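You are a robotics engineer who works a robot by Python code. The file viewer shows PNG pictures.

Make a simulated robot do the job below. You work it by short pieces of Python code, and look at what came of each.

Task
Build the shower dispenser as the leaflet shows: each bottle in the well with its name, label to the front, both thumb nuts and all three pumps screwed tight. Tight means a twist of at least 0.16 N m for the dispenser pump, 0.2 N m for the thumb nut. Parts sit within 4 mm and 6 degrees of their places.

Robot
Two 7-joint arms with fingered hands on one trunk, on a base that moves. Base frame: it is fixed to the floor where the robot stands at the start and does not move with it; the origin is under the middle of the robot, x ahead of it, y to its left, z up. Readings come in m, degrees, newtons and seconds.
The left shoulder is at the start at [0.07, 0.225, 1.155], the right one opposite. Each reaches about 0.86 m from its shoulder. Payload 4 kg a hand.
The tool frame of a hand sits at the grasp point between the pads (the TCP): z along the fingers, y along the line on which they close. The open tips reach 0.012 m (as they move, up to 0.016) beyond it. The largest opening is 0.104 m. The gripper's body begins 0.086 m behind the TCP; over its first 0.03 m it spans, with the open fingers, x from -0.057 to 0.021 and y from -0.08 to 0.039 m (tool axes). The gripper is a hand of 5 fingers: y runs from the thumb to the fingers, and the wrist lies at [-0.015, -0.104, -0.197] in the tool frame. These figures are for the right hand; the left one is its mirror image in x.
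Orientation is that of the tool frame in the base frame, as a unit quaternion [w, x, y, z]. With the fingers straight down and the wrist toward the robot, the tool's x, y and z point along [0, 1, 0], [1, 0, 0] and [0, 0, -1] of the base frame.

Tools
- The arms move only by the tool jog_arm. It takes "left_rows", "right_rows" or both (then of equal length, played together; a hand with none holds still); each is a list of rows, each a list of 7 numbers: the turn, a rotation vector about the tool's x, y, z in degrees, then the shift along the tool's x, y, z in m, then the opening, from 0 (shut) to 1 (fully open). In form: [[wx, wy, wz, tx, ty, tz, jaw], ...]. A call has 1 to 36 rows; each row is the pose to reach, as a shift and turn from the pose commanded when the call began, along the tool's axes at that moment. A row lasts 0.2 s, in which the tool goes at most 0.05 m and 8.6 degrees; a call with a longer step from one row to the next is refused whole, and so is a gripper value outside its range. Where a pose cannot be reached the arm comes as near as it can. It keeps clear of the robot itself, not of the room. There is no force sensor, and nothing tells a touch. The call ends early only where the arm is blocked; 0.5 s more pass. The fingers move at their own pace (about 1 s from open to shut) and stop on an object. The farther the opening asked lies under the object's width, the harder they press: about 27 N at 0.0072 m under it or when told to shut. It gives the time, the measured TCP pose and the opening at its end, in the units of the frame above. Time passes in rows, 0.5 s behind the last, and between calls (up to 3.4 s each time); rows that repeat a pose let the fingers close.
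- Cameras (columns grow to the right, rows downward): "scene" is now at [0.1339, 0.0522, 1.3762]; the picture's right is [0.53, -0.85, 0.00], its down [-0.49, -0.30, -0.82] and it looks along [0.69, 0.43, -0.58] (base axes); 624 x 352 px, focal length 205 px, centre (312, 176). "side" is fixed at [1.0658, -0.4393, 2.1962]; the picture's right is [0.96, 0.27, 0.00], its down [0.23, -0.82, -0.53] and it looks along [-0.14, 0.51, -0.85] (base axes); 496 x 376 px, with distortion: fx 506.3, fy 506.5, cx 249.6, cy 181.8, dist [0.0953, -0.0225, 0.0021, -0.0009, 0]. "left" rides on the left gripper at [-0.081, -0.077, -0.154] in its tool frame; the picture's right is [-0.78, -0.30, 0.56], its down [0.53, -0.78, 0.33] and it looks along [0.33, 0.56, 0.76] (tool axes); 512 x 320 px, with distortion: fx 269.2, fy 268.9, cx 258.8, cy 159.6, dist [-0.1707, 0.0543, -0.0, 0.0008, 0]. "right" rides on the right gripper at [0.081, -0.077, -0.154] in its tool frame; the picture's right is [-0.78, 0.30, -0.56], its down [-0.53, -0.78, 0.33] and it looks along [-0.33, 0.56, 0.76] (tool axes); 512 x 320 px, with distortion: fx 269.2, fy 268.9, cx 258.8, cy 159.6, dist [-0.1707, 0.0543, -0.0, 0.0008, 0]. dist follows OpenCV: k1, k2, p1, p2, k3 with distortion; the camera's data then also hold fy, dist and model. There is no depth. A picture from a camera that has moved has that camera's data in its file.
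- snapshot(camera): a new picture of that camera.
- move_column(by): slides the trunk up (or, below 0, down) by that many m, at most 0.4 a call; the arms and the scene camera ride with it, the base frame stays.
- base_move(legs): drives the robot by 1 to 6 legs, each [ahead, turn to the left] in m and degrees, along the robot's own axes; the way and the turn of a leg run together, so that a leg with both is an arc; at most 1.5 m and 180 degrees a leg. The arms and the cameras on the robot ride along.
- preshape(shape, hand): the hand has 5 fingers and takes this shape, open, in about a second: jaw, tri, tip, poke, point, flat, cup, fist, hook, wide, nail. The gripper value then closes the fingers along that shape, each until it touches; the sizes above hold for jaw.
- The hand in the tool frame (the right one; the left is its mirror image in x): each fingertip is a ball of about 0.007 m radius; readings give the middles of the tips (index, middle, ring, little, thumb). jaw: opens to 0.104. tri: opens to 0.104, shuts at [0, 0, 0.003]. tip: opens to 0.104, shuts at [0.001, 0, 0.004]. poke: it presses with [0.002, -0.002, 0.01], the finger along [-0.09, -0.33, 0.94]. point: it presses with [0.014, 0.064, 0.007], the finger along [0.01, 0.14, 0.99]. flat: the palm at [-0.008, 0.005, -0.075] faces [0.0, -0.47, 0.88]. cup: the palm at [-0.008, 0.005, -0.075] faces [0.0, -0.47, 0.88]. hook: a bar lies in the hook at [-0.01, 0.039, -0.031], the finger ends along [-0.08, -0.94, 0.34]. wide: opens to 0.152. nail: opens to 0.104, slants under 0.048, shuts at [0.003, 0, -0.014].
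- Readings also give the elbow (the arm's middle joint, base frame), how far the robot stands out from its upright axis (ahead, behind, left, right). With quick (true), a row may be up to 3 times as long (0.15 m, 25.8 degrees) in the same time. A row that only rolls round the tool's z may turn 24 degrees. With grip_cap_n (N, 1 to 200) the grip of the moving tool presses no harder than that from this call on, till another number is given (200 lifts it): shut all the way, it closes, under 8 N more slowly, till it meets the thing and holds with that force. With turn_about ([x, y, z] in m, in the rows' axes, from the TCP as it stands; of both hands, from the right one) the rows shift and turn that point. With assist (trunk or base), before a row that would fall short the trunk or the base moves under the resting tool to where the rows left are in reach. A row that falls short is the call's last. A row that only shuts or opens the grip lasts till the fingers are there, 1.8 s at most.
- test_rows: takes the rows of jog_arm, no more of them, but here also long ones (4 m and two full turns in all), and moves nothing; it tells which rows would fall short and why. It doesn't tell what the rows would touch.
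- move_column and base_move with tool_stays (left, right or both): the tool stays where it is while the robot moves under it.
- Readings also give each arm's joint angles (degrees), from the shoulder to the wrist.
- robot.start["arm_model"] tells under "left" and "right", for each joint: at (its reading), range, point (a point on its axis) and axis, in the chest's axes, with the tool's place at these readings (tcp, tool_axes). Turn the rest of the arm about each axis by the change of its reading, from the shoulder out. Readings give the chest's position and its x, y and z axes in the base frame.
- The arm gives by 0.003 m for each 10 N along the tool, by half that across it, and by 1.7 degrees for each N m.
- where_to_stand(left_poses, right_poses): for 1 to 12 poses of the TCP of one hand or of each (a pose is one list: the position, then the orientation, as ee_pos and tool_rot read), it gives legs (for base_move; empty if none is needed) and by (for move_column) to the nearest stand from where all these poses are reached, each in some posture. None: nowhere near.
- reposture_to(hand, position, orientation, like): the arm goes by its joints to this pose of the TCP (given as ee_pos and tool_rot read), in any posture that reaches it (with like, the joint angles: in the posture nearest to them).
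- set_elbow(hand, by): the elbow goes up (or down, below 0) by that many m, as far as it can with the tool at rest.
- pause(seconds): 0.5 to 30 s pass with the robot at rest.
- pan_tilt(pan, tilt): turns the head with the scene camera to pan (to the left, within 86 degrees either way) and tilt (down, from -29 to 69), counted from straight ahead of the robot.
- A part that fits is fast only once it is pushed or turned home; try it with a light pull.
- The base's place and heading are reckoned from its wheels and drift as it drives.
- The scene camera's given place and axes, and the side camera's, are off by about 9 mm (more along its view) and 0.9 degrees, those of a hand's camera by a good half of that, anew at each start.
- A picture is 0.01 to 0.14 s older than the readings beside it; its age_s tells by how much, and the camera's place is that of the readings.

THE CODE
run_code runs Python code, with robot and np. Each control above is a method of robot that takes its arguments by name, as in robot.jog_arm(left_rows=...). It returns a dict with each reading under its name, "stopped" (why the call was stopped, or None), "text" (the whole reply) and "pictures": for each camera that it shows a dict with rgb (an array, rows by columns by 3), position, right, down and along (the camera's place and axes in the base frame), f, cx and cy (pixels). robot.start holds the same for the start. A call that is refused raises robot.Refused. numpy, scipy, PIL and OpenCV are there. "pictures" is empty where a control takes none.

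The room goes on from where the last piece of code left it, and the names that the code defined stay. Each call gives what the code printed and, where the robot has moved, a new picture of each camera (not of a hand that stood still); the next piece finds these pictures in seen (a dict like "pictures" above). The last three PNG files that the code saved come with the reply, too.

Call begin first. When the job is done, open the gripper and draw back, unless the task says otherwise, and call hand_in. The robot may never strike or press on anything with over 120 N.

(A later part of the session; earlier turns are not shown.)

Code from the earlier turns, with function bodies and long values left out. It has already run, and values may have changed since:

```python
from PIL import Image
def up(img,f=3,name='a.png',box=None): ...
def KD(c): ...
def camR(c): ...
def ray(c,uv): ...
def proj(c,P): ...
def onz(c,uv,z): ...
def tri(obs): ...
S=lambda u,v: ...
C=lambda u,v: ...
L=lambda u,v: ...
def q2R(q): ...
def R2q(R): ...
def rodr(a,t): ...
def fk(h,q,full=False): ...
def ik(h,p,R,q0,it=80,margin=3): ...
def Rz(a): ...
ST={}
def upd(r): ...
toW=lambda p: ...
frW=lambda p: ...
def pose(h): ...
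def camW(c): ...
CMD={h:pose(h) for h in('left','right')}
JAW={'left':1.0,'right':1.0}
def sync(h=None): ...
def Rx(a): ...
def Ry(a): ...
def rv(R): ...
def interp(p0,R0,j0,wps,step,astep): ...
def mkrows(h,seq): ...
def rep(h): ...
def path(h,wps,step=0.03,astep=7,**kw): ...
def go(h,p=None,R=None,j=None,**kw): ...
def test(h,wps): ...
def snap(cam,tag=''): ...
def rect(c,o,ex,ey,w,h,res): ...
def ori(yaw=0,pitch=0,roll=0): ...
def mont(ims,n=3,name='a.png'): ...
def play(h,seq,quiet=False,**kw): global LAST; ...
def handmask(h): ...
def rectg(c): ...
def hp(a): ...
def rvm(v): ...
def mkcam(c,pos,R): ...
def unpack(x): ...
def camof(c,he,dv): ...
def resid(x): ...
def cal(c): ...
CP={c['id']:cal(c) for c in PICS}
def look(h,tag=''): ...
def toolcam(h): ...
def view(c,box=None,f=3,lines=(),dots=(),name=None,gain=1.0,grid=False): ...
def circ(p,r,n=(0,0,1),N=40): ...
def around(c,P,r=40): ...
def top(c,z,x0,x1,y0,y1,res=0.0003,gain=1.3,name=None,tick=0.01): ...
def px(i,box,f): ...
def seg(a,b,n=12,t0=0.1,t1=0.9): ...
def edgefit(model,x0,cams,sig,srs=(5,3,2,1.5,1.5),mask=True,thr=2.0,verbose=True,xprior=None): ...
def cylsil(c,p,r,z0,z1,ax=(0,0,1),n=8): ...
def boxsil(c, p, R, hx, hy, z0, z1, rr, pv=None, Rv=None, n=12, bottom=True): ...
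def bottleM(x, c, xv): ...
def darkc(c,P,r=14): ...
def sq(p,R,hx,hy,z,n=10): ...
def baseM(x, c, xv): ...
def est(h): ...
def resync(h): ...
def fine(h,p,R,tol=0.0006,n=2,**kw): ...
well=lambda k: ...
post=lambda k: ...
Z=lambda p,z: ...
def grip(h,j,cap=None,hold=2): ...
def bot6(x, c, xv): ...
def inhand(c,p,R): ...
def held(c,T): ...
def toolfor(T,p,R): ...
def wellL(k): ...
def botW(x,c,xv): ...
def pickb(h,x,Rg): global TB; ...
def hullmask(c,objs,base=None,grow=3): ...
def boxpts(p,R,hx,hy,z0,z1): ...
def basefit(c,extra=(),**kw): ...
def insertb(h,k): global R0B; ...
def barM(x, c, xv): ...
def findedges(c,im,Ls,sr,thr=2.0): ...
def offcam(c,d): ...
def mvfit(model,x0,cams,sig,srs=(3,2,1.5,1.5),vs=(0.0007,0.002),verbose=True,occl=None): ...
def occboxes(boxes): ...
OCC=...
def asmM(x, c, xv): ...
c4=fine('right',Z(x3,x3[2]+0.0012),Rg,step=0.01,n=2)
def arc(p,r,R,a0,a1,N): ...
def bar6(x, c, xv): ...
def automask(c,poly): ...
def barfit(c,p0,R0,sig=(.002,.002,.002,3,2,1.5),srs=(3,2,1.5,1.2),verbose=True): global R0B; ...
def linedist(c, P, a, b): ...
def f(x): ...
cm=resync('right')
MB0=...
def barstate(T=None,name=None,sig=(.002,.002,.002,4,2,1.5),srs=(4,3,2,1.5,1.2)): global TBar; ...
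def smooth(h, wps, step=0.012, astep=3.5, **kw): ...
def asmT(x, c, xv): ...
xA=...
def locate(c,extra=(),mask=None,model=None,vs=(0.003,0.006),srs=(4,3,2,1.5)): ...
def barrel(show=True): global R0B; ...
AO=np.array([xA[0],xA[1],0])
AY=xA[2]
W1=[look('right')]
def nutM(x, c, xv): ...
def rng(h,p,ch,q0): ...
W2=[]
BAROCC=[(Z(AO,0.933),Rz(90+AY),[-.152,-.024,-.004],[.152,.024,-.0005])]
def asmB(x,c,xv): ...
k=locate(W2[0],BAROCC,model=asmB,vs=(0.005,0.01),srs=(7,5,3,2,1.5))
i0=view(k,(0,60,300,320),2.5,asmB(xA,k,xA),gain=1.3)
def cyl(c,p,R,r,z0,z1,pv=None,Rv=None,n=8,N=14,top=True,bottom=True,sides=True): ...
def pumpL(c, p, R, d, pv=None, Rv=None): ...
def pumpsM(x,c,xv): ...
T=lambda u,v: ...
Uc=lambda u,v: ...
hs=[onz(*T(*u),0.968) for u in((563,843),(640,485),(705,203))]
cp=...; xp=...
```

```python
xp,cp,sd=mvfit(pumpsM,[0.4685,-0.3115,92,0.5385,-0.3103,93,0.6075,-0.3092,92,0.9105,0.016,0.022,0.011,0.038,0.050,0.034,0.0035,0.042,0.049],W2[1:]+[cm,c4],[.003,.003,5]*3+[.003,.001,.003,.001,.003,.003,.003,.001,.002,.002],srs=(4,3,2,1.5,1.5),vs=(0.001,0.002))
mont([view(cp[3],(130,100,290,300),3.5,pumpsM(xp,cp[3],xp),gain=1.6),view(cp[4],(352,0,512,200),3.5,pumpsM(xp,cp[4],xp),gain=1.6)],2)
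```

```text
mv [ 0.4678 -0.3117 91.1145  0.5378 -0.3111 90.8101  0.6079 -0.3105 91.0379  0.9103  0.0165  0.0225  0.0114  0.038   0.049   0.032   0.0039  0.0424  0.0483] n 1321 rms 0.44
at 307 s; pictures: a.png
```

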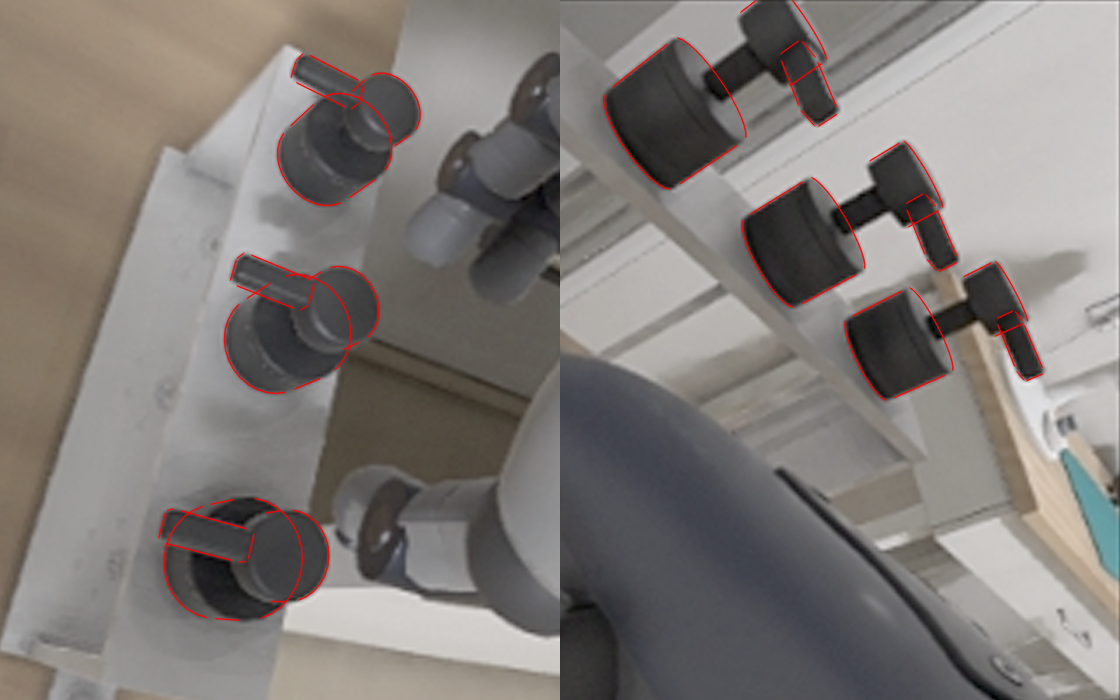

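```python
PD=xp[10:].copy()
resync('right'); N0=np.array([0.4725,-0.2150,0.812])
path('right',[([0.48,-0.22,1.04],ori(-50),None),([0.4725,-0.208,1.02],ori(-90),0.40)],quiet=True); resync('right')
go('right',[0.4725,-0.208,0.90],ori(-90)); ca=resync('right')
go('right',Z(N0,0.85)+[0,0.003,0],ori(-90),step=0.015); cb=resync('right')
go('right',Z(N0,0.828),ori(-90),step=0.01); cc_=resync('right')
MN=automask(None,[(345,88),(512,195),(512,320),(330,320),(290,294),(222,275),(222,230),(262,230),(275,205),(292,195),(246,182),(246,150),(275,108)])
def wm(c,m): d=dict(c); d['mask']=m; return d
n3,cN,sd=mvfit(nutM,[*N0,0.0128,0.011,0.003],[wm(k,MN) for k in(ca,cb,cc_)],[.004,.004,.003,0.0005,0.002,0.0005],srs=(4,3,2,1.5)); print(sd)
mont([view(k,around(k,n3[:3],32),8,nutM(n3,k,n3),gain=1.5) for k in cN],3)
```

```text
right p [ 0.4724 -0.2074  0.8981] err mm [-0.1  0.6 -1.9] rot err [ 0.31 -0.15 -0.01] w 0.0411 q [86.0, 25.1, -122.1, 97.6, -107.6, 93.1, -11.6] elb [ 0.38 -0.35  1.27] t 311.1
right p [ 0.4737 -0.2112  0.8505] err mm [1.2 0.8 0.5] rot err [-0.16  0.2   0.14] w 0.0411 q [80.5, 22.7, -124.0, 91.4, -110.9, 89.4, -12.0] elb [ 0.37 -0.34  1.24] t 312.3
right p [ 0.4726 -0.215   0.8279] err mm [ 0.1 -0.  -0.1] rot err [-0.16  0.2   0.14] w 0.0411 q [78.0, 22.0, -124.8, 88.4, -112.4, 87.3, -12.4] elb [ 0.37 -0.33  1.22] t 313.4
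mv [ 0.4723 -0.2161  0.8131  0.0128  0.0112  0.0032] n 130 rms 0.21
[0.001  0.001  0.0022 0.0002 0.0004 0.0001]
at 313 s; pictures: scene, right, side, a.png
```

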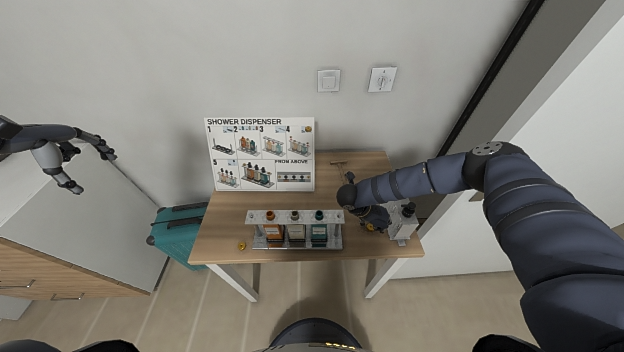

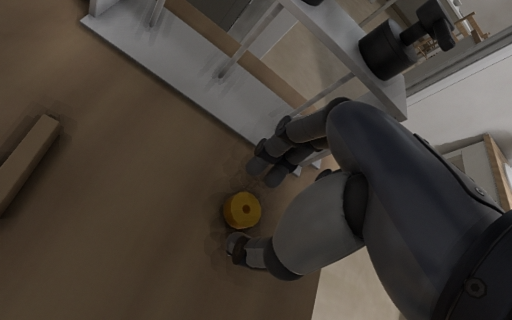

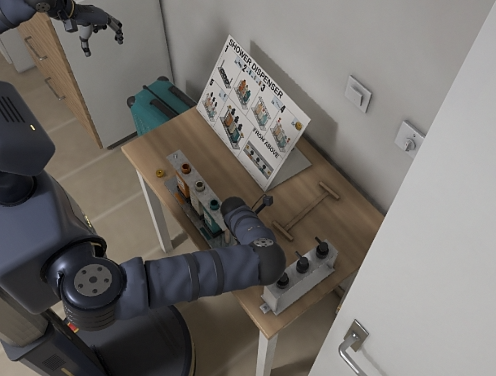

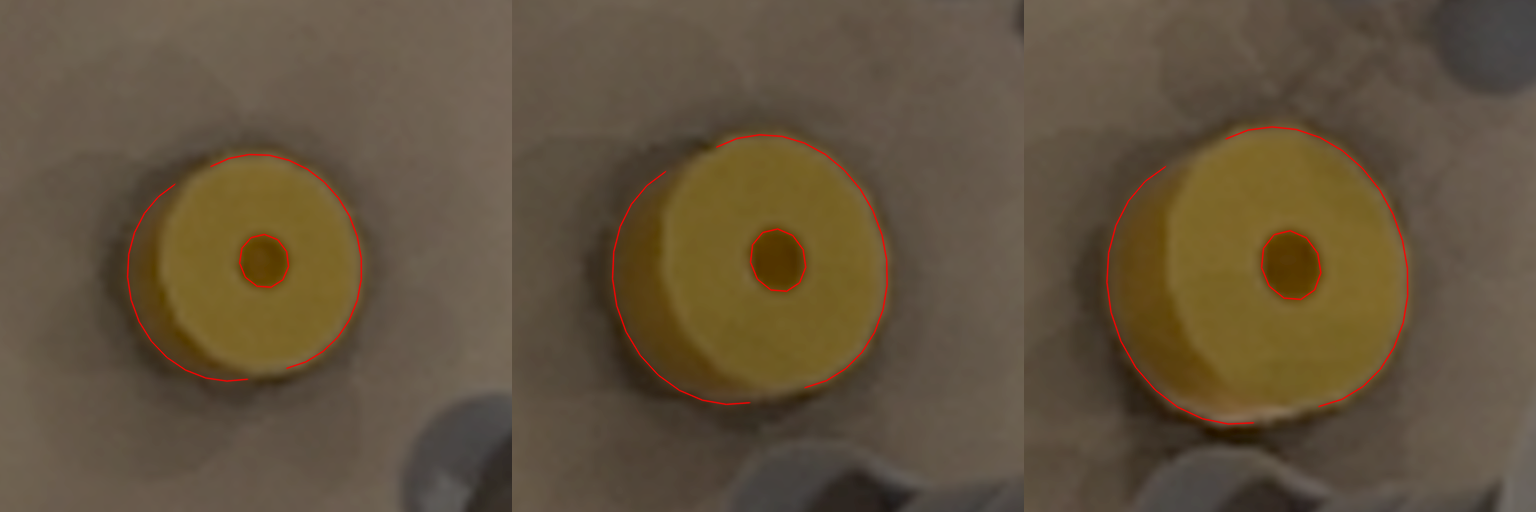

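```python
Rg=ori(-90); CMD['right']=(cN[2]['tp2'],cN[2]['tR2'])
pg=Z(n3,0.8128)-Rg[:,1]*0.001
go('right',pg+[0,0,0.003],Rg,step=0.006,quiet=True)
ND=[0.0129,0.0115,0.0032]
def nut6(x,c,xv):
    R=rvm(np.radians([x[3],x[4],0])); d=c['position']-xv[:3]; a=np.degrees(np.arctan2(d[1],d[0]))
    return [arc(x[:3],ND[0],R,a+80,a+280,22),arc(x[:3]-R[:,2]*ND[1],ND[0],R,a-80,a+80,18),arc(x[:3],ND[2],R,0,360,14)]
def nutfit(c,p,sig=(.002,.002,1e-6,1e-6,1e-6),mask=None,f=8):
    x=edgefit(nut6,[*p,0,0],[wm(c,MN if mask is None else mask)],sig,srs=(4,3,2,1.5),verbose=False)
    print('nut',x,'in hand mm',np.round(inhand(c,x[:3],np.eye(3))[0]*1000,1))
    return x,view(c,around(c,x[:3],36),f,nut6(x,c,x),gain=1.5)
c=resync('right'); x,i0=nutfit(c,Z(n3,0.8133))
pg=Z(x,0.8128)-Rg[:,1]*0.001
go('right',pg,Rg,step=0.002); c=look('right'); x,i0=nutfit(c,x[:3])
grip('right',0.30,10); grip('right',0.12,10,hold=3)
c=look('right'); x,i1=nutfit(c,x[:3]); TN=inhand(c,x[:3],np.eye(3))
p,R=CMD['right']; go('right',p+[0,0,0.02],step=0.005)
c=look('right'); x,i2=nutfit(c,held(c,TN)[0])
mont([i0,i1,i2],3)
```

```text
nut [ 0.4727 -0.2152  0.8133  0.      0.    ] in hand mm [0.9 0.7 3.3]
right p [ 0.4722 -0.2147  0.8132] err mm [-0.5 -0.5  0.4] rot err [-0.25 -0.26  0.14] w 0.0411 q [76.3, 21.1, -125.3, 86.5, -113.6, 86.1, -11.9] elb [ 0.37 -0.33  1.21] t 314.9
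nut [ 0.472  -0.2155  0.8133  0.      0.    ] in hand mm [ 0.1  0.8 -0.8]
right width 0.0299 tips [[9.1, 21.5, 3.8], [-8.6, 21.7, 3.2], [0.5, -23.7, 3.4]]
right width 0.0189 tips [[9.0, 14.4, 4.0], [-8.6, 17.0, 4.6], [-0.2, -17.6, 3.8]]
nut [ 0.4713 -0.2167  0.8133  0.      0.    ] in hand mm [-0.6  2.  -1. ]
right p [ 0.4727 -0.2147  0.8308] err mm [-0.  -0.5 -2. ] rot err [-0.2  -0.41  0.14] w 0.0166 q [79.1, 21.6, -126.1, 88.9, -111.7, 86.5, -11.5] elb [ 0.38 -0.33  1.23] t 319.1
nut [ 0.473  -0.2162  0.8318  0.      0.    ] in hand mm [ 0.   1.6 -1. ]
at 319 s; pictures: scene, right, side, a.png
```

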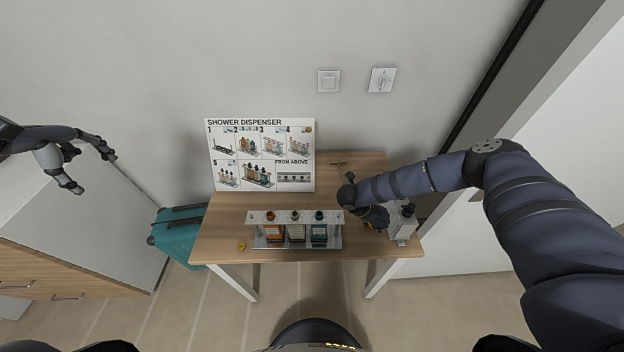

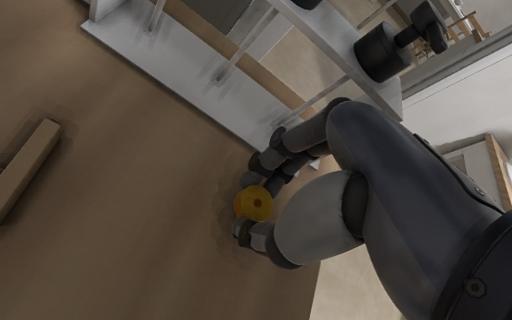

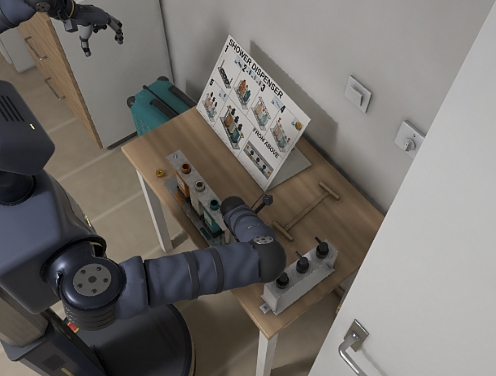

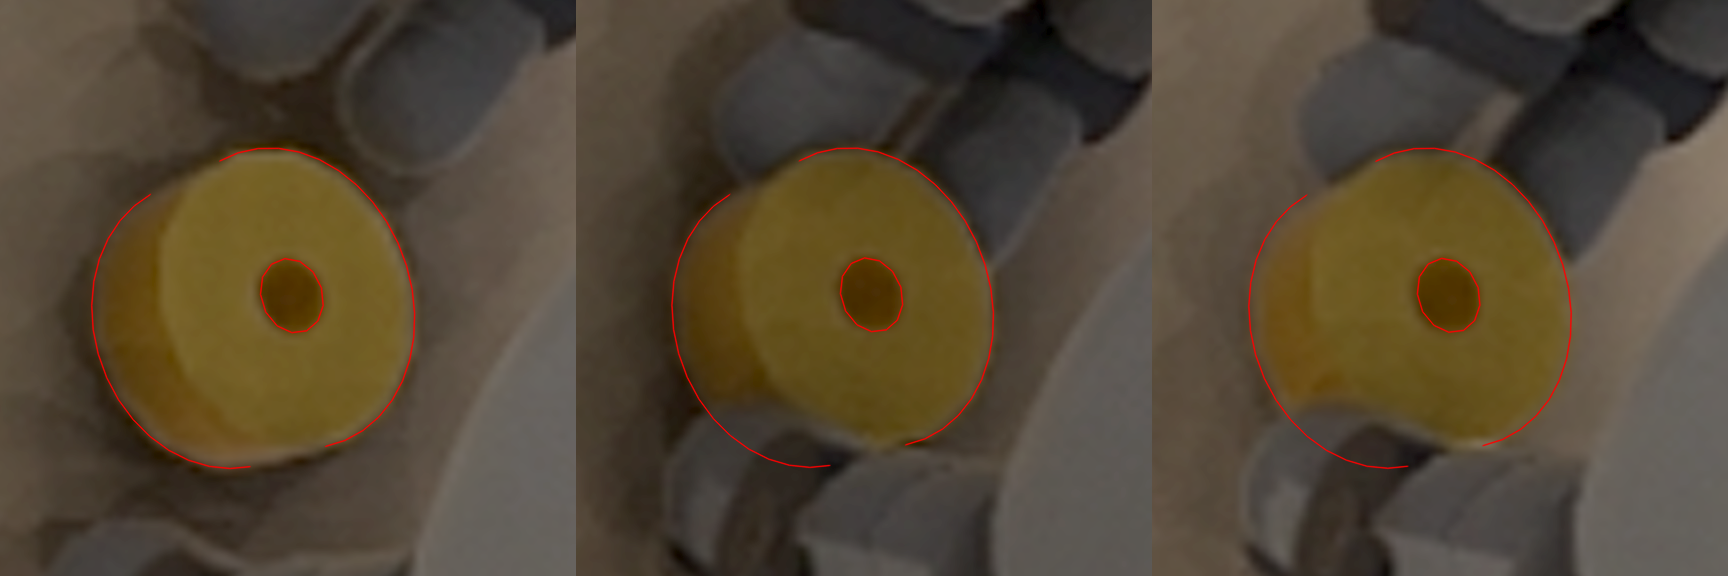

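```python
TN=inhand(c,x[:3],np.eye(3)); tn=TN[0].copy()
stud=lambda k:AO+Rz(AY)@[0,k*0.135,0]
def nutpose(p,yaw): R=ori(yaw); return np.array(p)-R@tn,R
resync('right')
path('right',[([0.4725,-0.209,0.88],ori(-90),None),([0.4725,-0.205,1.0],ori(-90),None)],step=0.025,quiet=True)
W3=[]
for z,yaw in((0.995,-90),(0.995,-20),(0.99,45)):
    resync('right'); go('right',*nutpose(Z(stud(-1),z),yaw)); W3.append(look('right'))
MH=automask(None,[(345,88),(512,195),(512,320),(392,320),(378,275),(364,254),(320,280),(290,294),(226,250),(226,200),(240,155),(275,118)])
def asmC(x,c,xv):
    # bar x,y,yaw,ztop ; studs L xy, R xy, ztop ; necks 3 xy, z
    p=np.array([x[0],x[1],0]);R=Rz(x[2]); L=sq(p,R,0.024,0.152,x[3],30)
    L[0]=seg(p+R@[.024,.152,x[3]],p+R@[.024,-.152,x[3]],50,.02,.98); L[2]=seg(p+R@[-.024,.152,x[3]],p+R@[-.024,-.152,x[3]],50,.02,.98)
    for j in(0,1):
        q=np.array([x[4+2*j],x[5+2*j],0]); L+=cylsil(c,q,0.003,0.934,x[8]-0.001,n=5)+[circ(Z(q,x[8]),0.0024,N=10)]
    for j in range(3): L+=[circ([x[9+2*j],x[10+2*j],x[15]],0.0094,N=30)]
    return L
nk=[AO+Rz(AY)@[xA[9+2*j],k*0.075+xA[10+2*j],0] for j,k in enumerate((1,0,-1))]
xC0=[*AO[:2],AY,0.933,*stud(1)[:2],*stud(-1)[:2],0.9445,*nk[0][:2],*nk[1][:2],*nk[2][:2],0.9548]
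xC,cC,sd=mvfit(asmC,xC0,[wm(k,MH) for k in W3]+[wm(W2[0],MN)]+[wm(k,MB0) for k in W1],[.001,.001,.3,.0005]+[.0007]*4+[.0005]+[.001]*6+[.0005],vs=(0.001,0.003),occl=occboxes(OCC[3:]))
print([np.round((a['tp2']-b['tp2'])*1000,1) for a,b in zip(cC,W3)])
mont([view(k,around(k,Z(stud(-1),0.945),50),5,asmC(xC,k,xC),gain=1.3) for k in cC[:4]+cC[6:]],3)
```

```text
right p [ 0.4489 -0.0821  0.993 ] err mm [ 1.2  1.  -1. ] rot err [ 0.52 -0.25  0.14] w 0.0174 q [95.4, 8.8, -115.5, 98.1, -89.7, 101.4, -2.5] elb [ 0.4  -0.26  1.32] t 323.1
right p [ 0.4448 -0.0858  0.9952] err mm [-1.3 -1.7  1.2] rot err [-0.24  0.08  0.03] w 0.0173 q [105.0, 18.2, -127.3, 124.7, -127.0, 79.7, -44.5] elb [ 0.38 -0.31  1.37] t 325.6
right p [ 0.4446 -0.0861  0.9887] err mm [-1.9 -0.3 -0.3] rot err [ 0.08 -0.09  0.01] w 0.0176 q [97.4, 43.5, -122.9, 124.0, -136.9, 38.2, -120.6] elb [ 0.32 -0.44  1.32] t 328.2
mv [ 0.451   0.0498 -1.0143  0.9343  0.4536  0.1861  0.4473 -0.0846  0.9432  0.4519  0.1248  0.4503  0.0487  0.4489 -0.0254  0.9551] n 1186 rms 0.42
[array([-1.8,  1.3, -2. ]), array([-0.3,  1.1, -0.2]), array([1.3, 0.9, 0. ])]
at 328 s; pictures: scene, right, side, a.png
```

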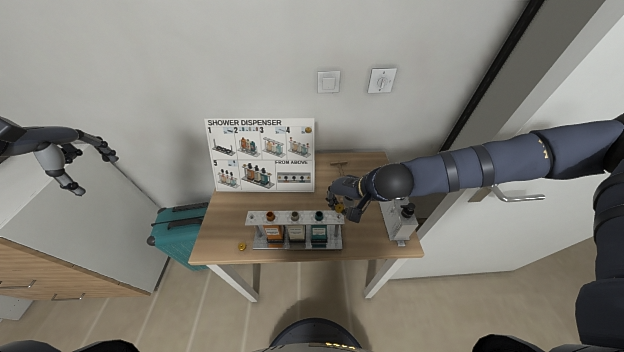

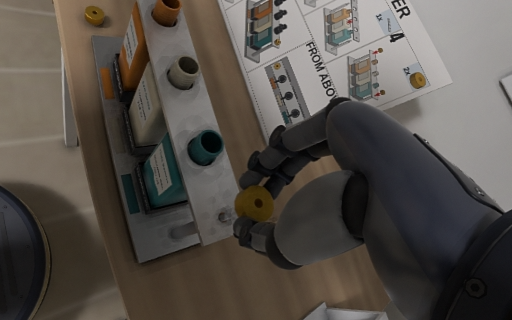

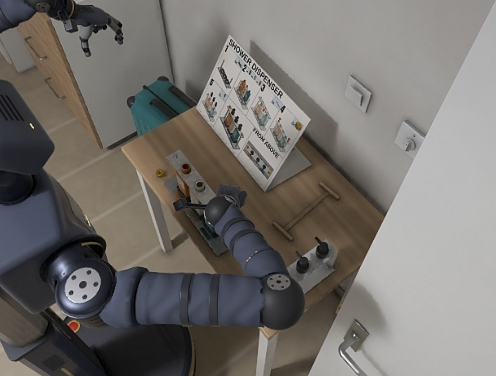

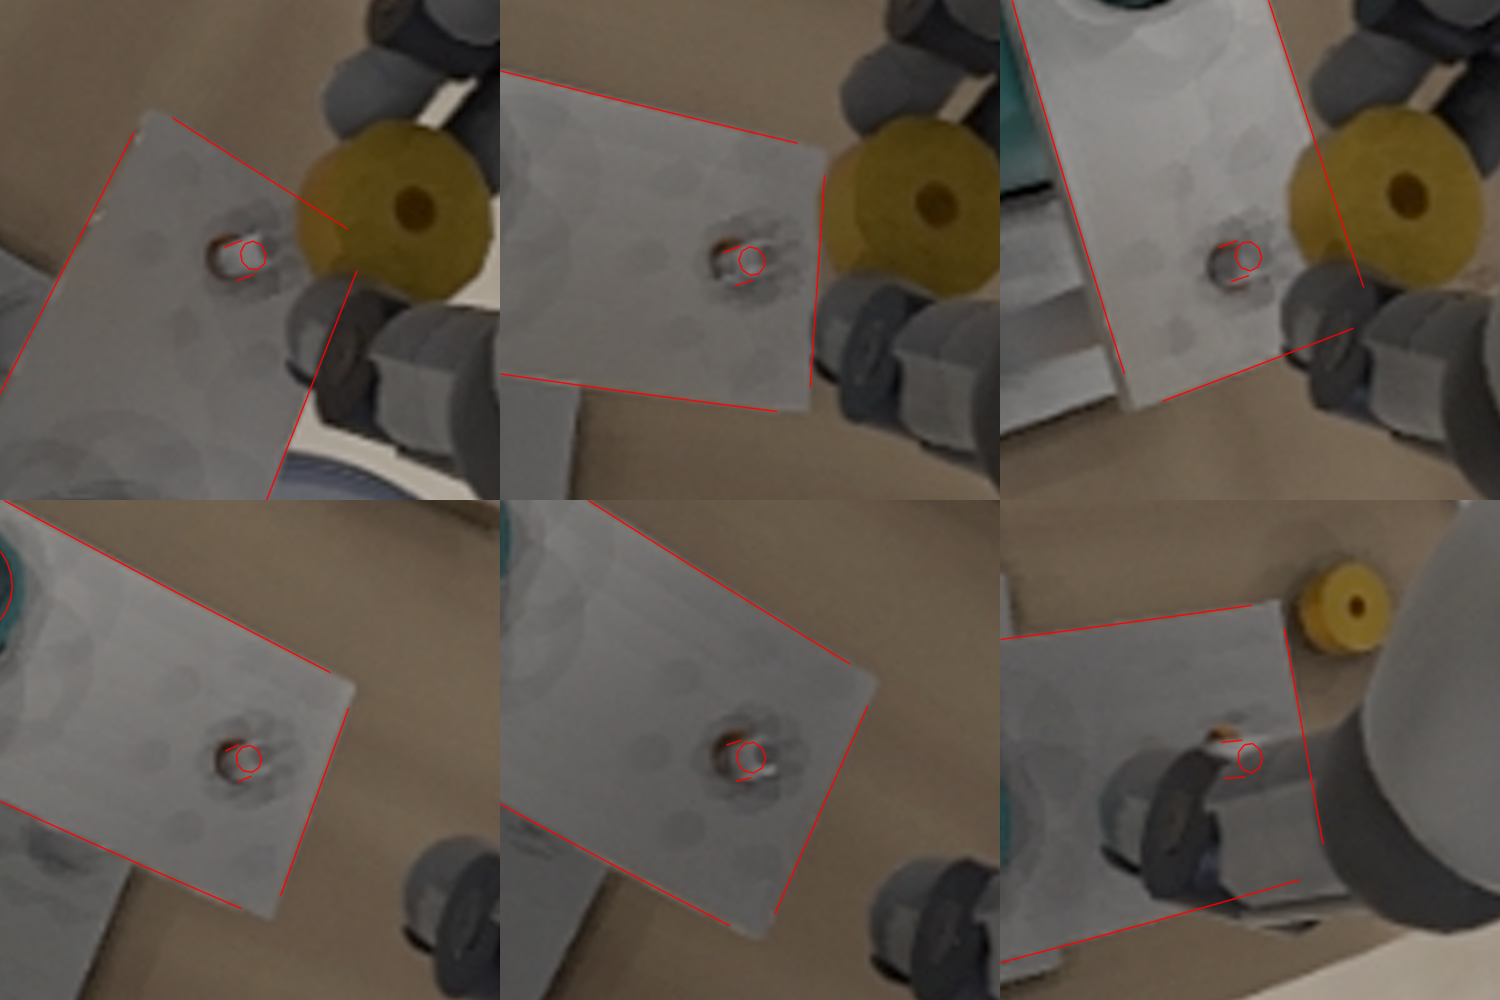

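```python
xC[6:8]=[0.4477,-0.0848]; xC[8]=0.946
def asmD(x,c,xv):
    L=asmC(x,c,xv); return L[:4]+L[10:]+sq(AO,Rz(AY),xA[21],xA[22],xA[15],24)+sum([sq(AO+Rz(AY)@[xA[17],k*.075,0],Rz(AY),xA[18],xA[19],xA[20],8) for k in(1,-1)],[])
XO=[]
def loc2(c,mask,extra=(),vs=(0.002,0.003),srs=(4,3,2,1.5)):
    _,cc,_=mvfit(asmD,xC,[wm(c,mask)],np.zeros(len(xC)),srs=srs,vs=vs,occl=occboxes(OCC+BAROCC+XO+list(extra)),verbose=False); return cc[0]
def nutrel(h,S,mask=None,fitnut=True):
    global tn
    c=look(h); k=loc2(c,MH if mask is None else mask)
    p=k['tp2']+k['tR2']@tn; x=np.r_[p,0,0]
    if fitnut:
        x=edgefit(nut6,x,[wm(k,MN if h=='right' else MNL)],(.0015,.0015,1e-6,1e-6,1e-6),srs=(3,2,1.5),verbose=False); p=x[:3]; tn=inhand(k,p,np.eye(3))[0]
    print('view shift',np.round((k['tp2']-c['tp2'])*1000,1),'nut-stud mm',np.round((p-Z(S,0))*1000,1),'tn',np.round(tn*1000,1),'tilt',np.round(np.degrees(k['tR2'][:2,2]),1),'w',ST[h+'_width'])
    CMD[h]=(k['tp2'],k['tR2'])
    return k,view(k,around(k,p,60),4,asmD(xC,k,xC)+[(l,1) for l in nut6(x,k,x)],gain=1.3)
S=np.array([*xC[6:8],0]); ims=[]
k,i=nutrel('right',S); ims.append(i)
go('right',*nutpose(Z(S,0.966),45),step=0.008,quiet=True); k,i=nutrel('right',S); ims.append(i)
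go('right',*nutpose(Z(S,0.9605),45),step=0.003,quiet=True); k,i=nutrel('right',S); ims.append(i)
mont(ims,3)
```

```text
view shift [ 1.7  0.9 -0.5] nut-stud mm [  0.6   0.3 988.3] tn [-0.7  1.6 -1. ] tilt [-0.1  0.3] w 0.0176
view shift [ 1.7  0.5 -0.4] nut-stud mm [ -0.2   0.7 966.7] tn [-0.7  1.6 -1. ] tilt [-0.1  0.2] w 0.0177
view shift [ 1.1  0.6 -0.3] nut-stud mm [ -0.3  -1.1 959.8] tn [-0.6  1.5 -1. ] tilt [ 0.  -0.2] w 0.0177
at 330 s; pictures: scene, right, side, a.png
```

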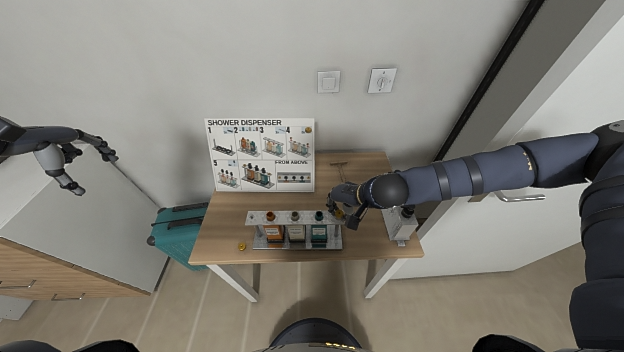

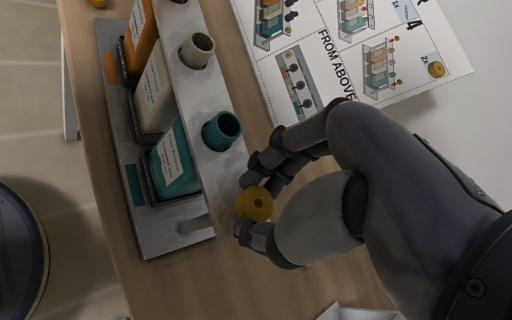

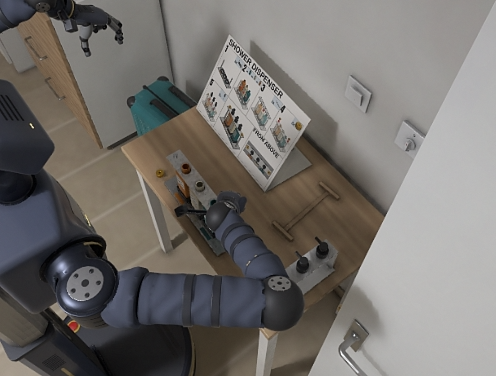

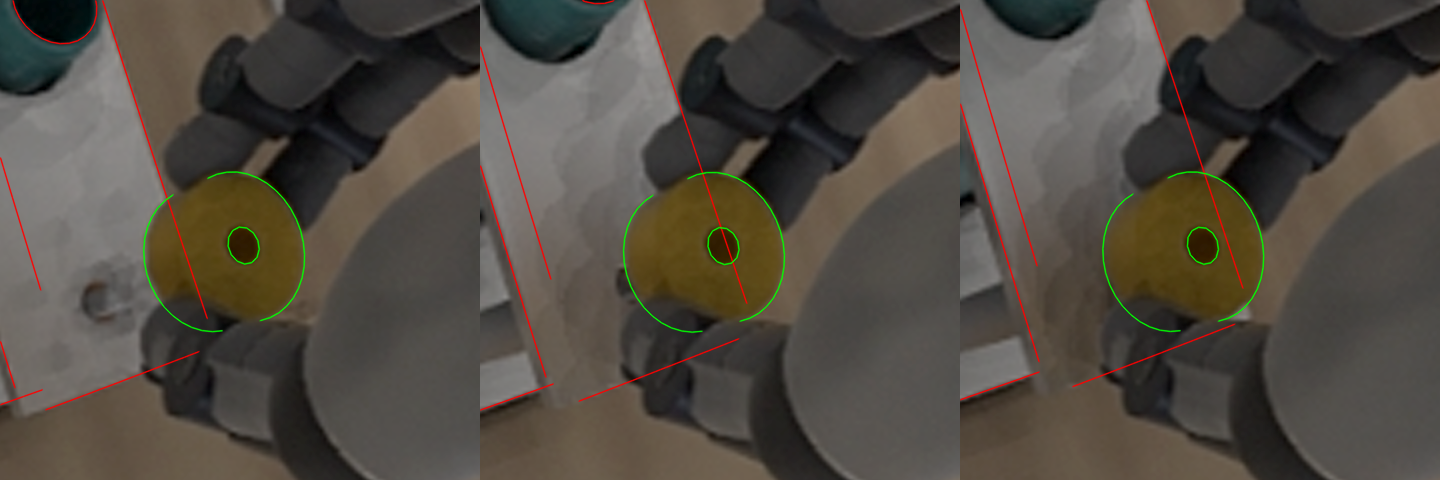

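```python
ims=[]
p,R=nutpose(Z(S,0.9598),45); p0=CMD['right'][0]
go('right',p0+0.7*(p-p0),R,quiet=True); k,i=nutrel('right',S); ims.append(i)
p,R=nutpose(Z(S,0.9565),45); p0=CMD['right'][0]; p[:2]=p0[:2]+0.6*(p-p0)[:2]
go('right',p,R,step=0.0012,quiet=True); k,i=nutrel('right',S); ims.append(i)
p,R=nutpose(Z(S,0.9540),45); p0=CMD['right'][0]; p[:2]=p0[:2]+0.6*(p-p0)[:2]
go('right',p,R,step=0.0012,quiet=True); k,i=nutrel('right',S); ims.append(i)
mont(ims,3)
```

```text
view shift [ 1.1  0.6 -0.3] nut-stud mm [ -0.3  -0.9 959.8] tn [-0.6  1.5 -1. ] tilt [-0.  -0.2] w 0.0177
view shift [ 1.4  0.5 -0.6] nut-stud mm [  0.3   0.3 956.3] tn [-0.6  1.5 -1. ] tilt [-0.1  0.3] w 0.0177
view shift [ 1.3  1.  -0.9] nut-stud mm [  0.7   0.1 955.3] tn [-0.1  1.3 -1. ] tilt [0.4 0.3] w 0.0174
at 332 s; pictures: scene, right, side, a.png
```

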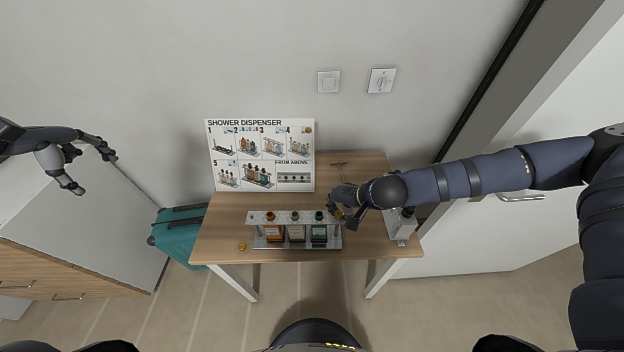

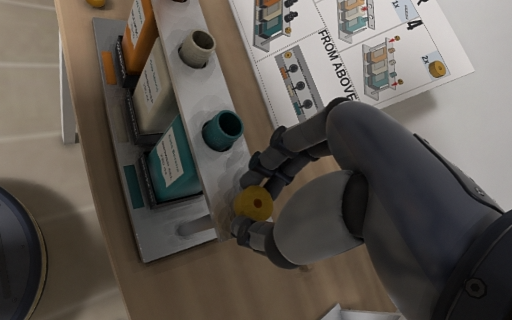

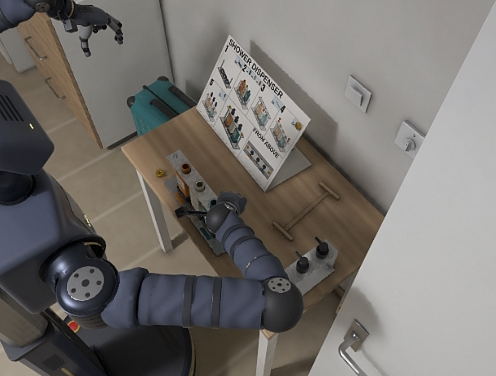

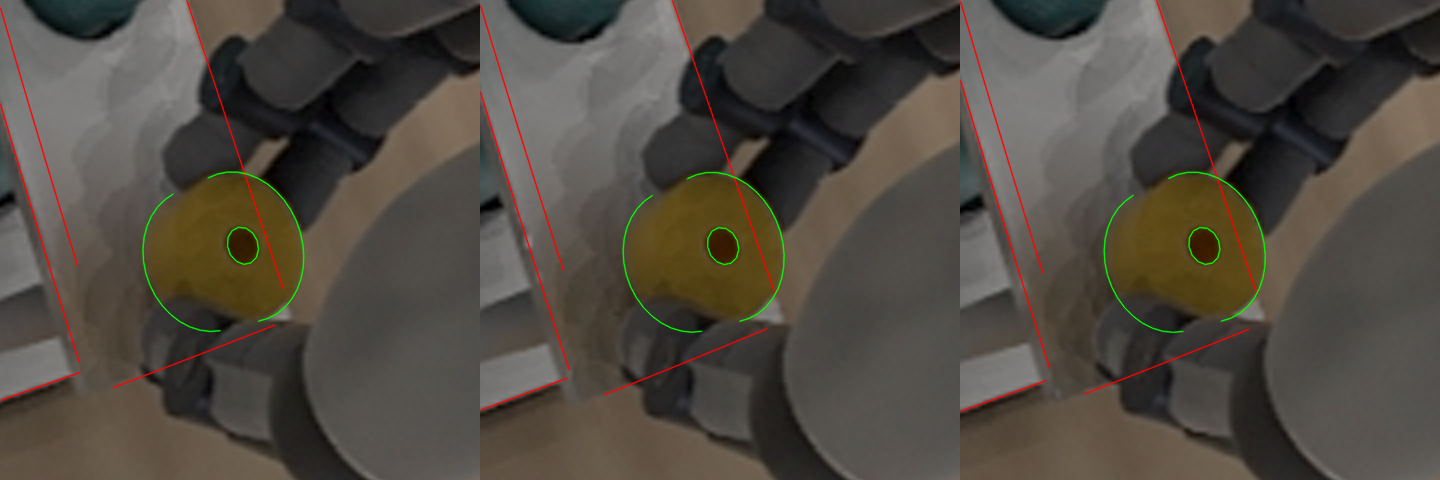

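```python
def yawof(R): return np.degrees(np.arctan2(R[1,1],R[0,1]))
def turn(h,S,z0,z1,y0,y1,t,astep=8,**kw):
    n=int(np.ceil(abs(y1-y0)/astep)); seq=[]
    for i in range(0,n+1):
        u=i/n; R=ori(y0+(y1-y0)*u); seq.append((Z(S,z0+(z1-z0)*u)-R@t,R,JAW[h]))
    return play(h,seq,**kw)
ims=[]
turn('right',S,0.9543,0.9538,45,-35,tn)
keep=CMD['right']; k,i=nutrel('right',S); ims.append(i); CMD['right']=keep
turn('right',S,0.9538,0.9533,-35,-115,tn)
keep=CMD['right']; k,i=nutrel('right',S); ims.append(i); CMD['right']=keep
mont(ims,2)
```

```text
right p [ 0.4462 -0.0836  0.9535] err mm [-0.5  0.4  0.7] rot err [-0.69  0.21 -0.2 ] w 0.0167 q [77.1, 22.3, -106.3, 116.4, -137.3, 103.3, -47.2] elb [ 0.37 -0.33  1.23] t 334.8
view shift [ 0.3  0.5 -1. ] nut-stud mm [  0.   -0.3 953.3] tn [-1.2  2.3 -1. ] tilt [-0.2 -0.4] w 0.0167
right p [ 0.4501 -0.0838  0.9528] err mm [ 0.3 -0.5  0.5] rot err [-1.15  0.03 -0.17] w 0.0178 q [83.1, 8.8, -109.5, 84.6, -87.4, 106.2, 12.7] elb [ 0.4  -0.26  1.26] t 337.4
view shift [-0.4  1.7 -0.4] nut-stud mm [  0.3  -0.6 953.2] tn [-0.3  2.3 -1. ] tilt [-0.1 -0.6] w 0.0178
at 337 s; pictures: scene, right, side, a.png
```

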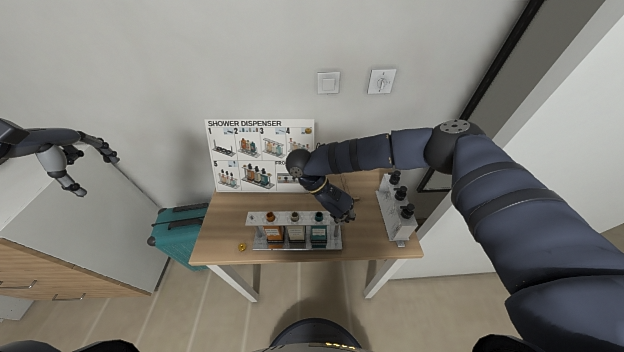

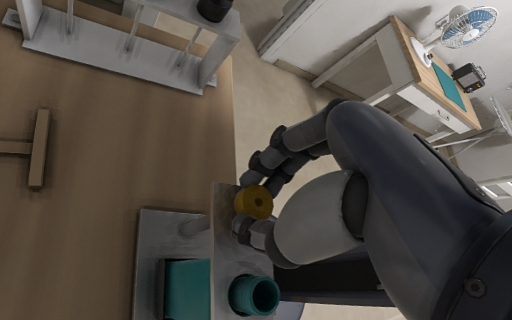

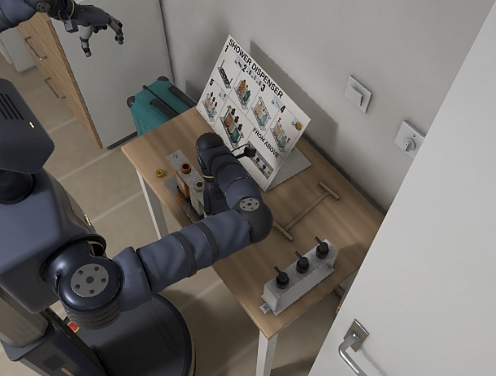

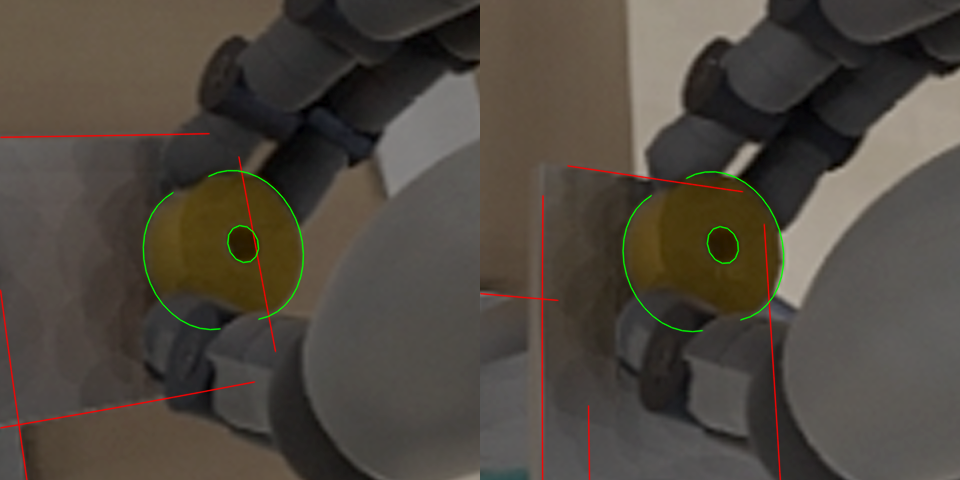

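```python
def nutfree(h,views,S,z0,mask):
    ks=[loc2(c,MH if h=='right' else MHL) for c in views]
    x,cc,sd=mvfit(nut6,[S[0],S[1],z0,0,0],[wm(k,mask) for k in ks],[.001,.001,.003,2,2],vs=(0.0003,0.001),srs=(4,3,2,1.5),verbose=False)
    print('free nut: off mm',np.round((x[:2]-S[:2])*1000,1),'top z',round(x[2],4),'+-',round(sd[2],4),'tilt',np.round(x[3:],1))
    return x,cc,[view(k,around(k,x[:3],40),5,nut6(x,k,x),gain=1.4) for k in cc]
grip('right',0.36); vs_=[look('right')]
tn=np.array([-0.0005,0.0017,-0.001])
turn('right',S,0.9535,0.9535,-115,-35,tn,quiet=True); vs_.append(look('right'))
turn('right',S,0.9535,0.9535,-35,45,tn,quiet=True); vs_.append(look('right'))
xn,cc,ims=nutfree('right',vs_,S,0.9533,MN); mont(ims,3)
print([np.round(inhand(k,xn[:3],np.eye(3))[0]*1000,1) for k in cc])
```

```text
right width 0.0384 tips [[8.9, 25.7, 4.5], [-7.8, 26.0, 4.1], [-0.7, -26.9, 2.2]]
free nut: off mm [ 0.3 -1.2] top z 0.9518 +- 0.0003 tilt [-0. -0.]
[array([ 2.1,  3.5, -2.5]), array([-1.5,  5.7,  0.3]), array([-2.4,  1.8, -0.5])]
at 345 s; pictures: scene, right, side, a.png
```

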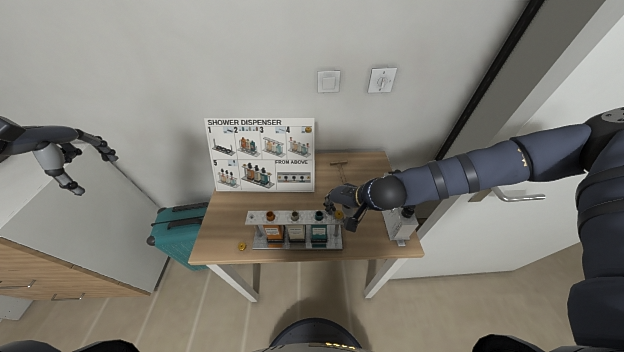

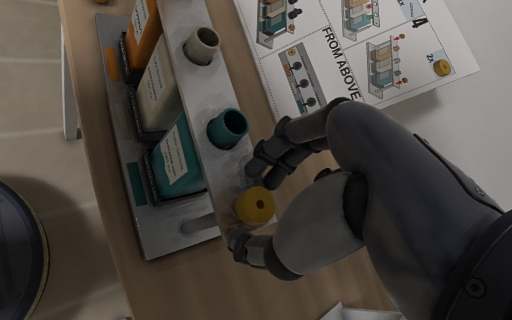

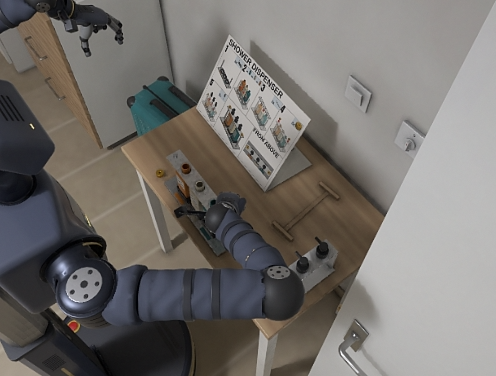

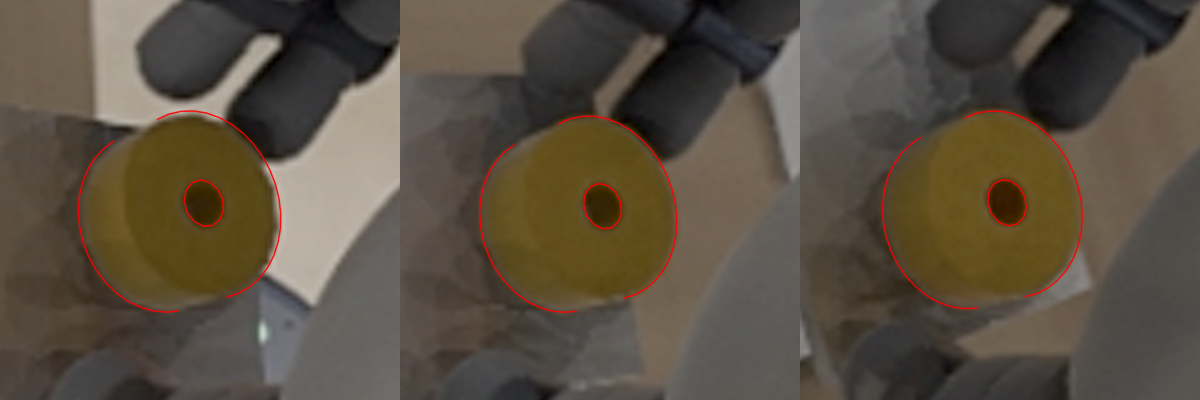

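```python
S=np.array([0.4478,-0.0852,0])
grip('right',0.42)
def recenter(h,S,z,yaw,t,mask=None,n=2,tol=0.0007):
    for i in range(n+1):
        c=look(h); k=loc2(c,mask if mask is not None else (MH if h=='right' else MHL)); CMD[h]=(k['tp2'],k['tR2']); R=ori(yaw); p=Z(S,z)-R@t
        e=k['tp2']-p
        if np.linalg.norm(e)<tol or i==n: break
        go(h,p,R,quiet=True,step=0.005)
    return k,e
k,e=recenter('right',S,0.952,45,tn); print(e*1000)
CT={}
ya=[45,5,-35,-75,-115]; CT[45]=e
for a,b in zip(ya[:-1],ya[1:]):
    turn('right',S,0.952,0.952,a,b,tn,quiet=True)
    c=look('right'); k=loc2(c,MH); CT[b]=k['tp2']+k['tR2']@tn-Z(S,0.952); print(b,np.round(CT[b]*1000,1),np.round(rv(k['tR2']@ori(b).T),2),'reading',np.round((c['tp2']+c['tR2']@tn-Z(S,0.952))*1000,1),ST['right_joint angles'])
turn('right',S,0.952,0.952,-115,45,tn,quiet=True)
c=look('right'); k=loc2(c,MH); print('back',np.round((k['tp2']+k['tR2']@tn-Z(S,0.952))*1000,1))
upd(robot.pause(seconds=1)); c=look('right'); k=loc2(c,MH); print('later',np.round((k['tp2']+k['tR2']@tn-Z(S,0.952))*1000,1))
```

```text
right width 0.0427 tips [[9.3, 27.9, 3.7], [-7.5, 29.2, 4.4], [-0.2, -29.5, 3.0]]
[ 0.5541 -0.283   0.2474]
5 [-0.8  1.2  0.3] [ 0.17 -0.12  0.04] reading [-1.5  0.6  0.2] [80.9, 35.2, -112.8, 124.8, -151.7, 75.6, -79.1]
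-35 [-0.6  1.1  0.9] [ 0.43  0.05 -0.36] reading [-0.4 -0.3  1.2] [78.6, 22.5, -107.5, 116.9, -136.3, 101.9, -45.6]
-75 [-1.5  2.2 -0.7] [ 0.22  0.12 -0.39] reading [-1.7  0.9 -0.2] [85.3, 11.3, -112.1, 100.9, -107.0, 104.7, -12.0]
-115 [-2.   1.3 -3. ] [ 0.6  -0.04 -0.5 ] reading [-1.   0.1  0.5] [85.0, 8.8, -110.8, 85.3, -85.2, 104.4, 12.6]
back [ 0.5  0.3 -0.1]
later [ 0.1  0.1 -0.3]
at 358 s; pictures: scene, right, side
```

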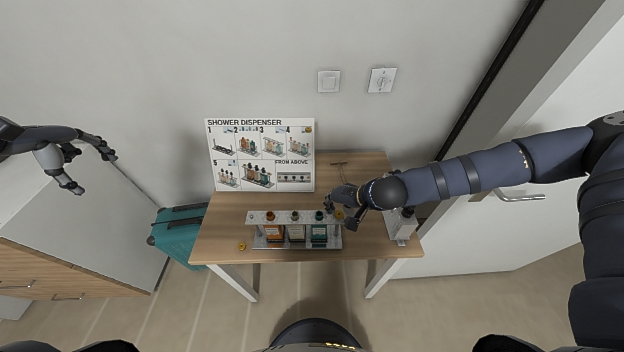

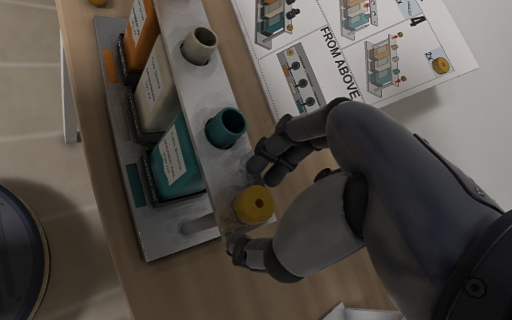

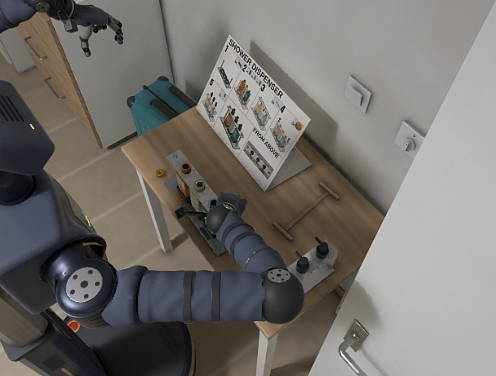

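```python
COR={'y':[-115,-75,-35,5,45],'e':np.array([[-1.5,0.8],[-1.5,1.5],[-0.5,0.6],[-0.8,0.9],[0,0]])/1000}
def turn(h,S,z0,z1,y0,y1,t,astep=8,cor=None,**kw):
    n=int(np.ceil(abs(y1-y0)/astep)); seq=[]
    for i in range(0,n+1):
        u=i/n; y=y0+(y1-y0)*u; R=ori(y); p=Z(S,z0+(z1-z0)*u)-R@t
        if cor is not None: p[:2]-=[np.interp(y,cor['y'],cor['e'][:,0]),np.interp(y,cor['y'],cor['e'][:,1])]
        seq.append((p,R,JAW[h]))
    return play(h,seq,**kw)
def nutz(k,S,z0,mask):
    x=edgefit(nut6,[S[0],S[1],z0,0,0],[wm(k,mask)],(.0004,.0004,.003,1e-6,1e-6),srs=(4,3,2,1.5),verbose=False)
    return x,view(k,around(k,x[:3],40),4,nut6(x,k,x),gain=1.4)
def nutstroke(h,S,zn,y0,y1,cap,cor,dz=0.0008,jopen=0.42,jshut=0.05,zmin=0.9465):
    mask=MN if h=='right' else MNL
    z=max(zn,zmin); k,e=recenter(h,S,z,y0,tn)
    p,R=CMD[h]; play(h,[(p,R,0.30),(p,R,jshut),(p,R,jshut)],quiet=True,grip_cap_n=cap); w0=ST[h+'_width']
    ok=turn(h,S,z,max(z-dz,zmin),y0,y1,tn,cor=cor,quiet=True)
    c=look(h); pe,Re=c['tp2'],c['tR2']
    print(' end: w',w0,ST[h+'_width'],'yaw err',round(yawof(Re)-y1,2),'tips',np.round(np.array(ST[h+'_fingertips'])[[0,1,4]]*1000,1).tolist())
    p,R=CMD[h]; play(h,[(p,R,jopen)]*2,quiet=True)
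    turn(h,S,z,z,y1,y0,tn,astep=8.5,cor=cor,quiet=True)
    c=look(h); k=loc2(c,MH if h=='right' else MHL); x,im=nutz(k,S,zn-0.0005,mask)
    print('nut top %.4f'%x[2],'off',np.round((x[:2]-S[:2])*1000,1),'view shift',np.round((k['tp2']-c['tp2'])*1000,1),'t',ST['time_s'])
    return x[2],im,ok
x,im=nutz(k,S,0.952,MN); zn=x[2]; print(zn); ims=[im]
for i in range(3):
    zn,im,ok=nutstroke('right',S,zn,45,-115,12,COR); ims.append(im)
    if not ok: break
mont(ims,4)
```

```text
0.9506314648402409
 end: w 0.0229 0.0211 yaw err -0.25 tips [[8.6, 16.0, 2.5], [-8.4, 17.6, 4.5], [0.3, -14.9, 1.2]]
nut top 0.9506 off [ 1.2 -0.2] view shift [ 1.6  1.3 -1. ] t 372.6
 end: w 0.021 0.0203 yaw err -0.36 tips [[9.5, 15.6, 3.7], [-8.7, 18.0, 4.3], [0.2, -16.0, 2.3]]
nut top 0.9496 off [ 1.5 -0.2] view shift [1.9 0.8 0.5] t 387.6
 end: w 0.0237 0.0196 yaw err -0.54 tips [[8.4, 16.0, 4.2], [-10.1, 16.8, 2.8], [0.0, -16.3, 1.9]]
nut top 0.9490 off [ 1.6 -0.1] view shift [ 1.   0.9 -0.4] t 401.7
at 402 s; pictures: scene, side, a.png
```

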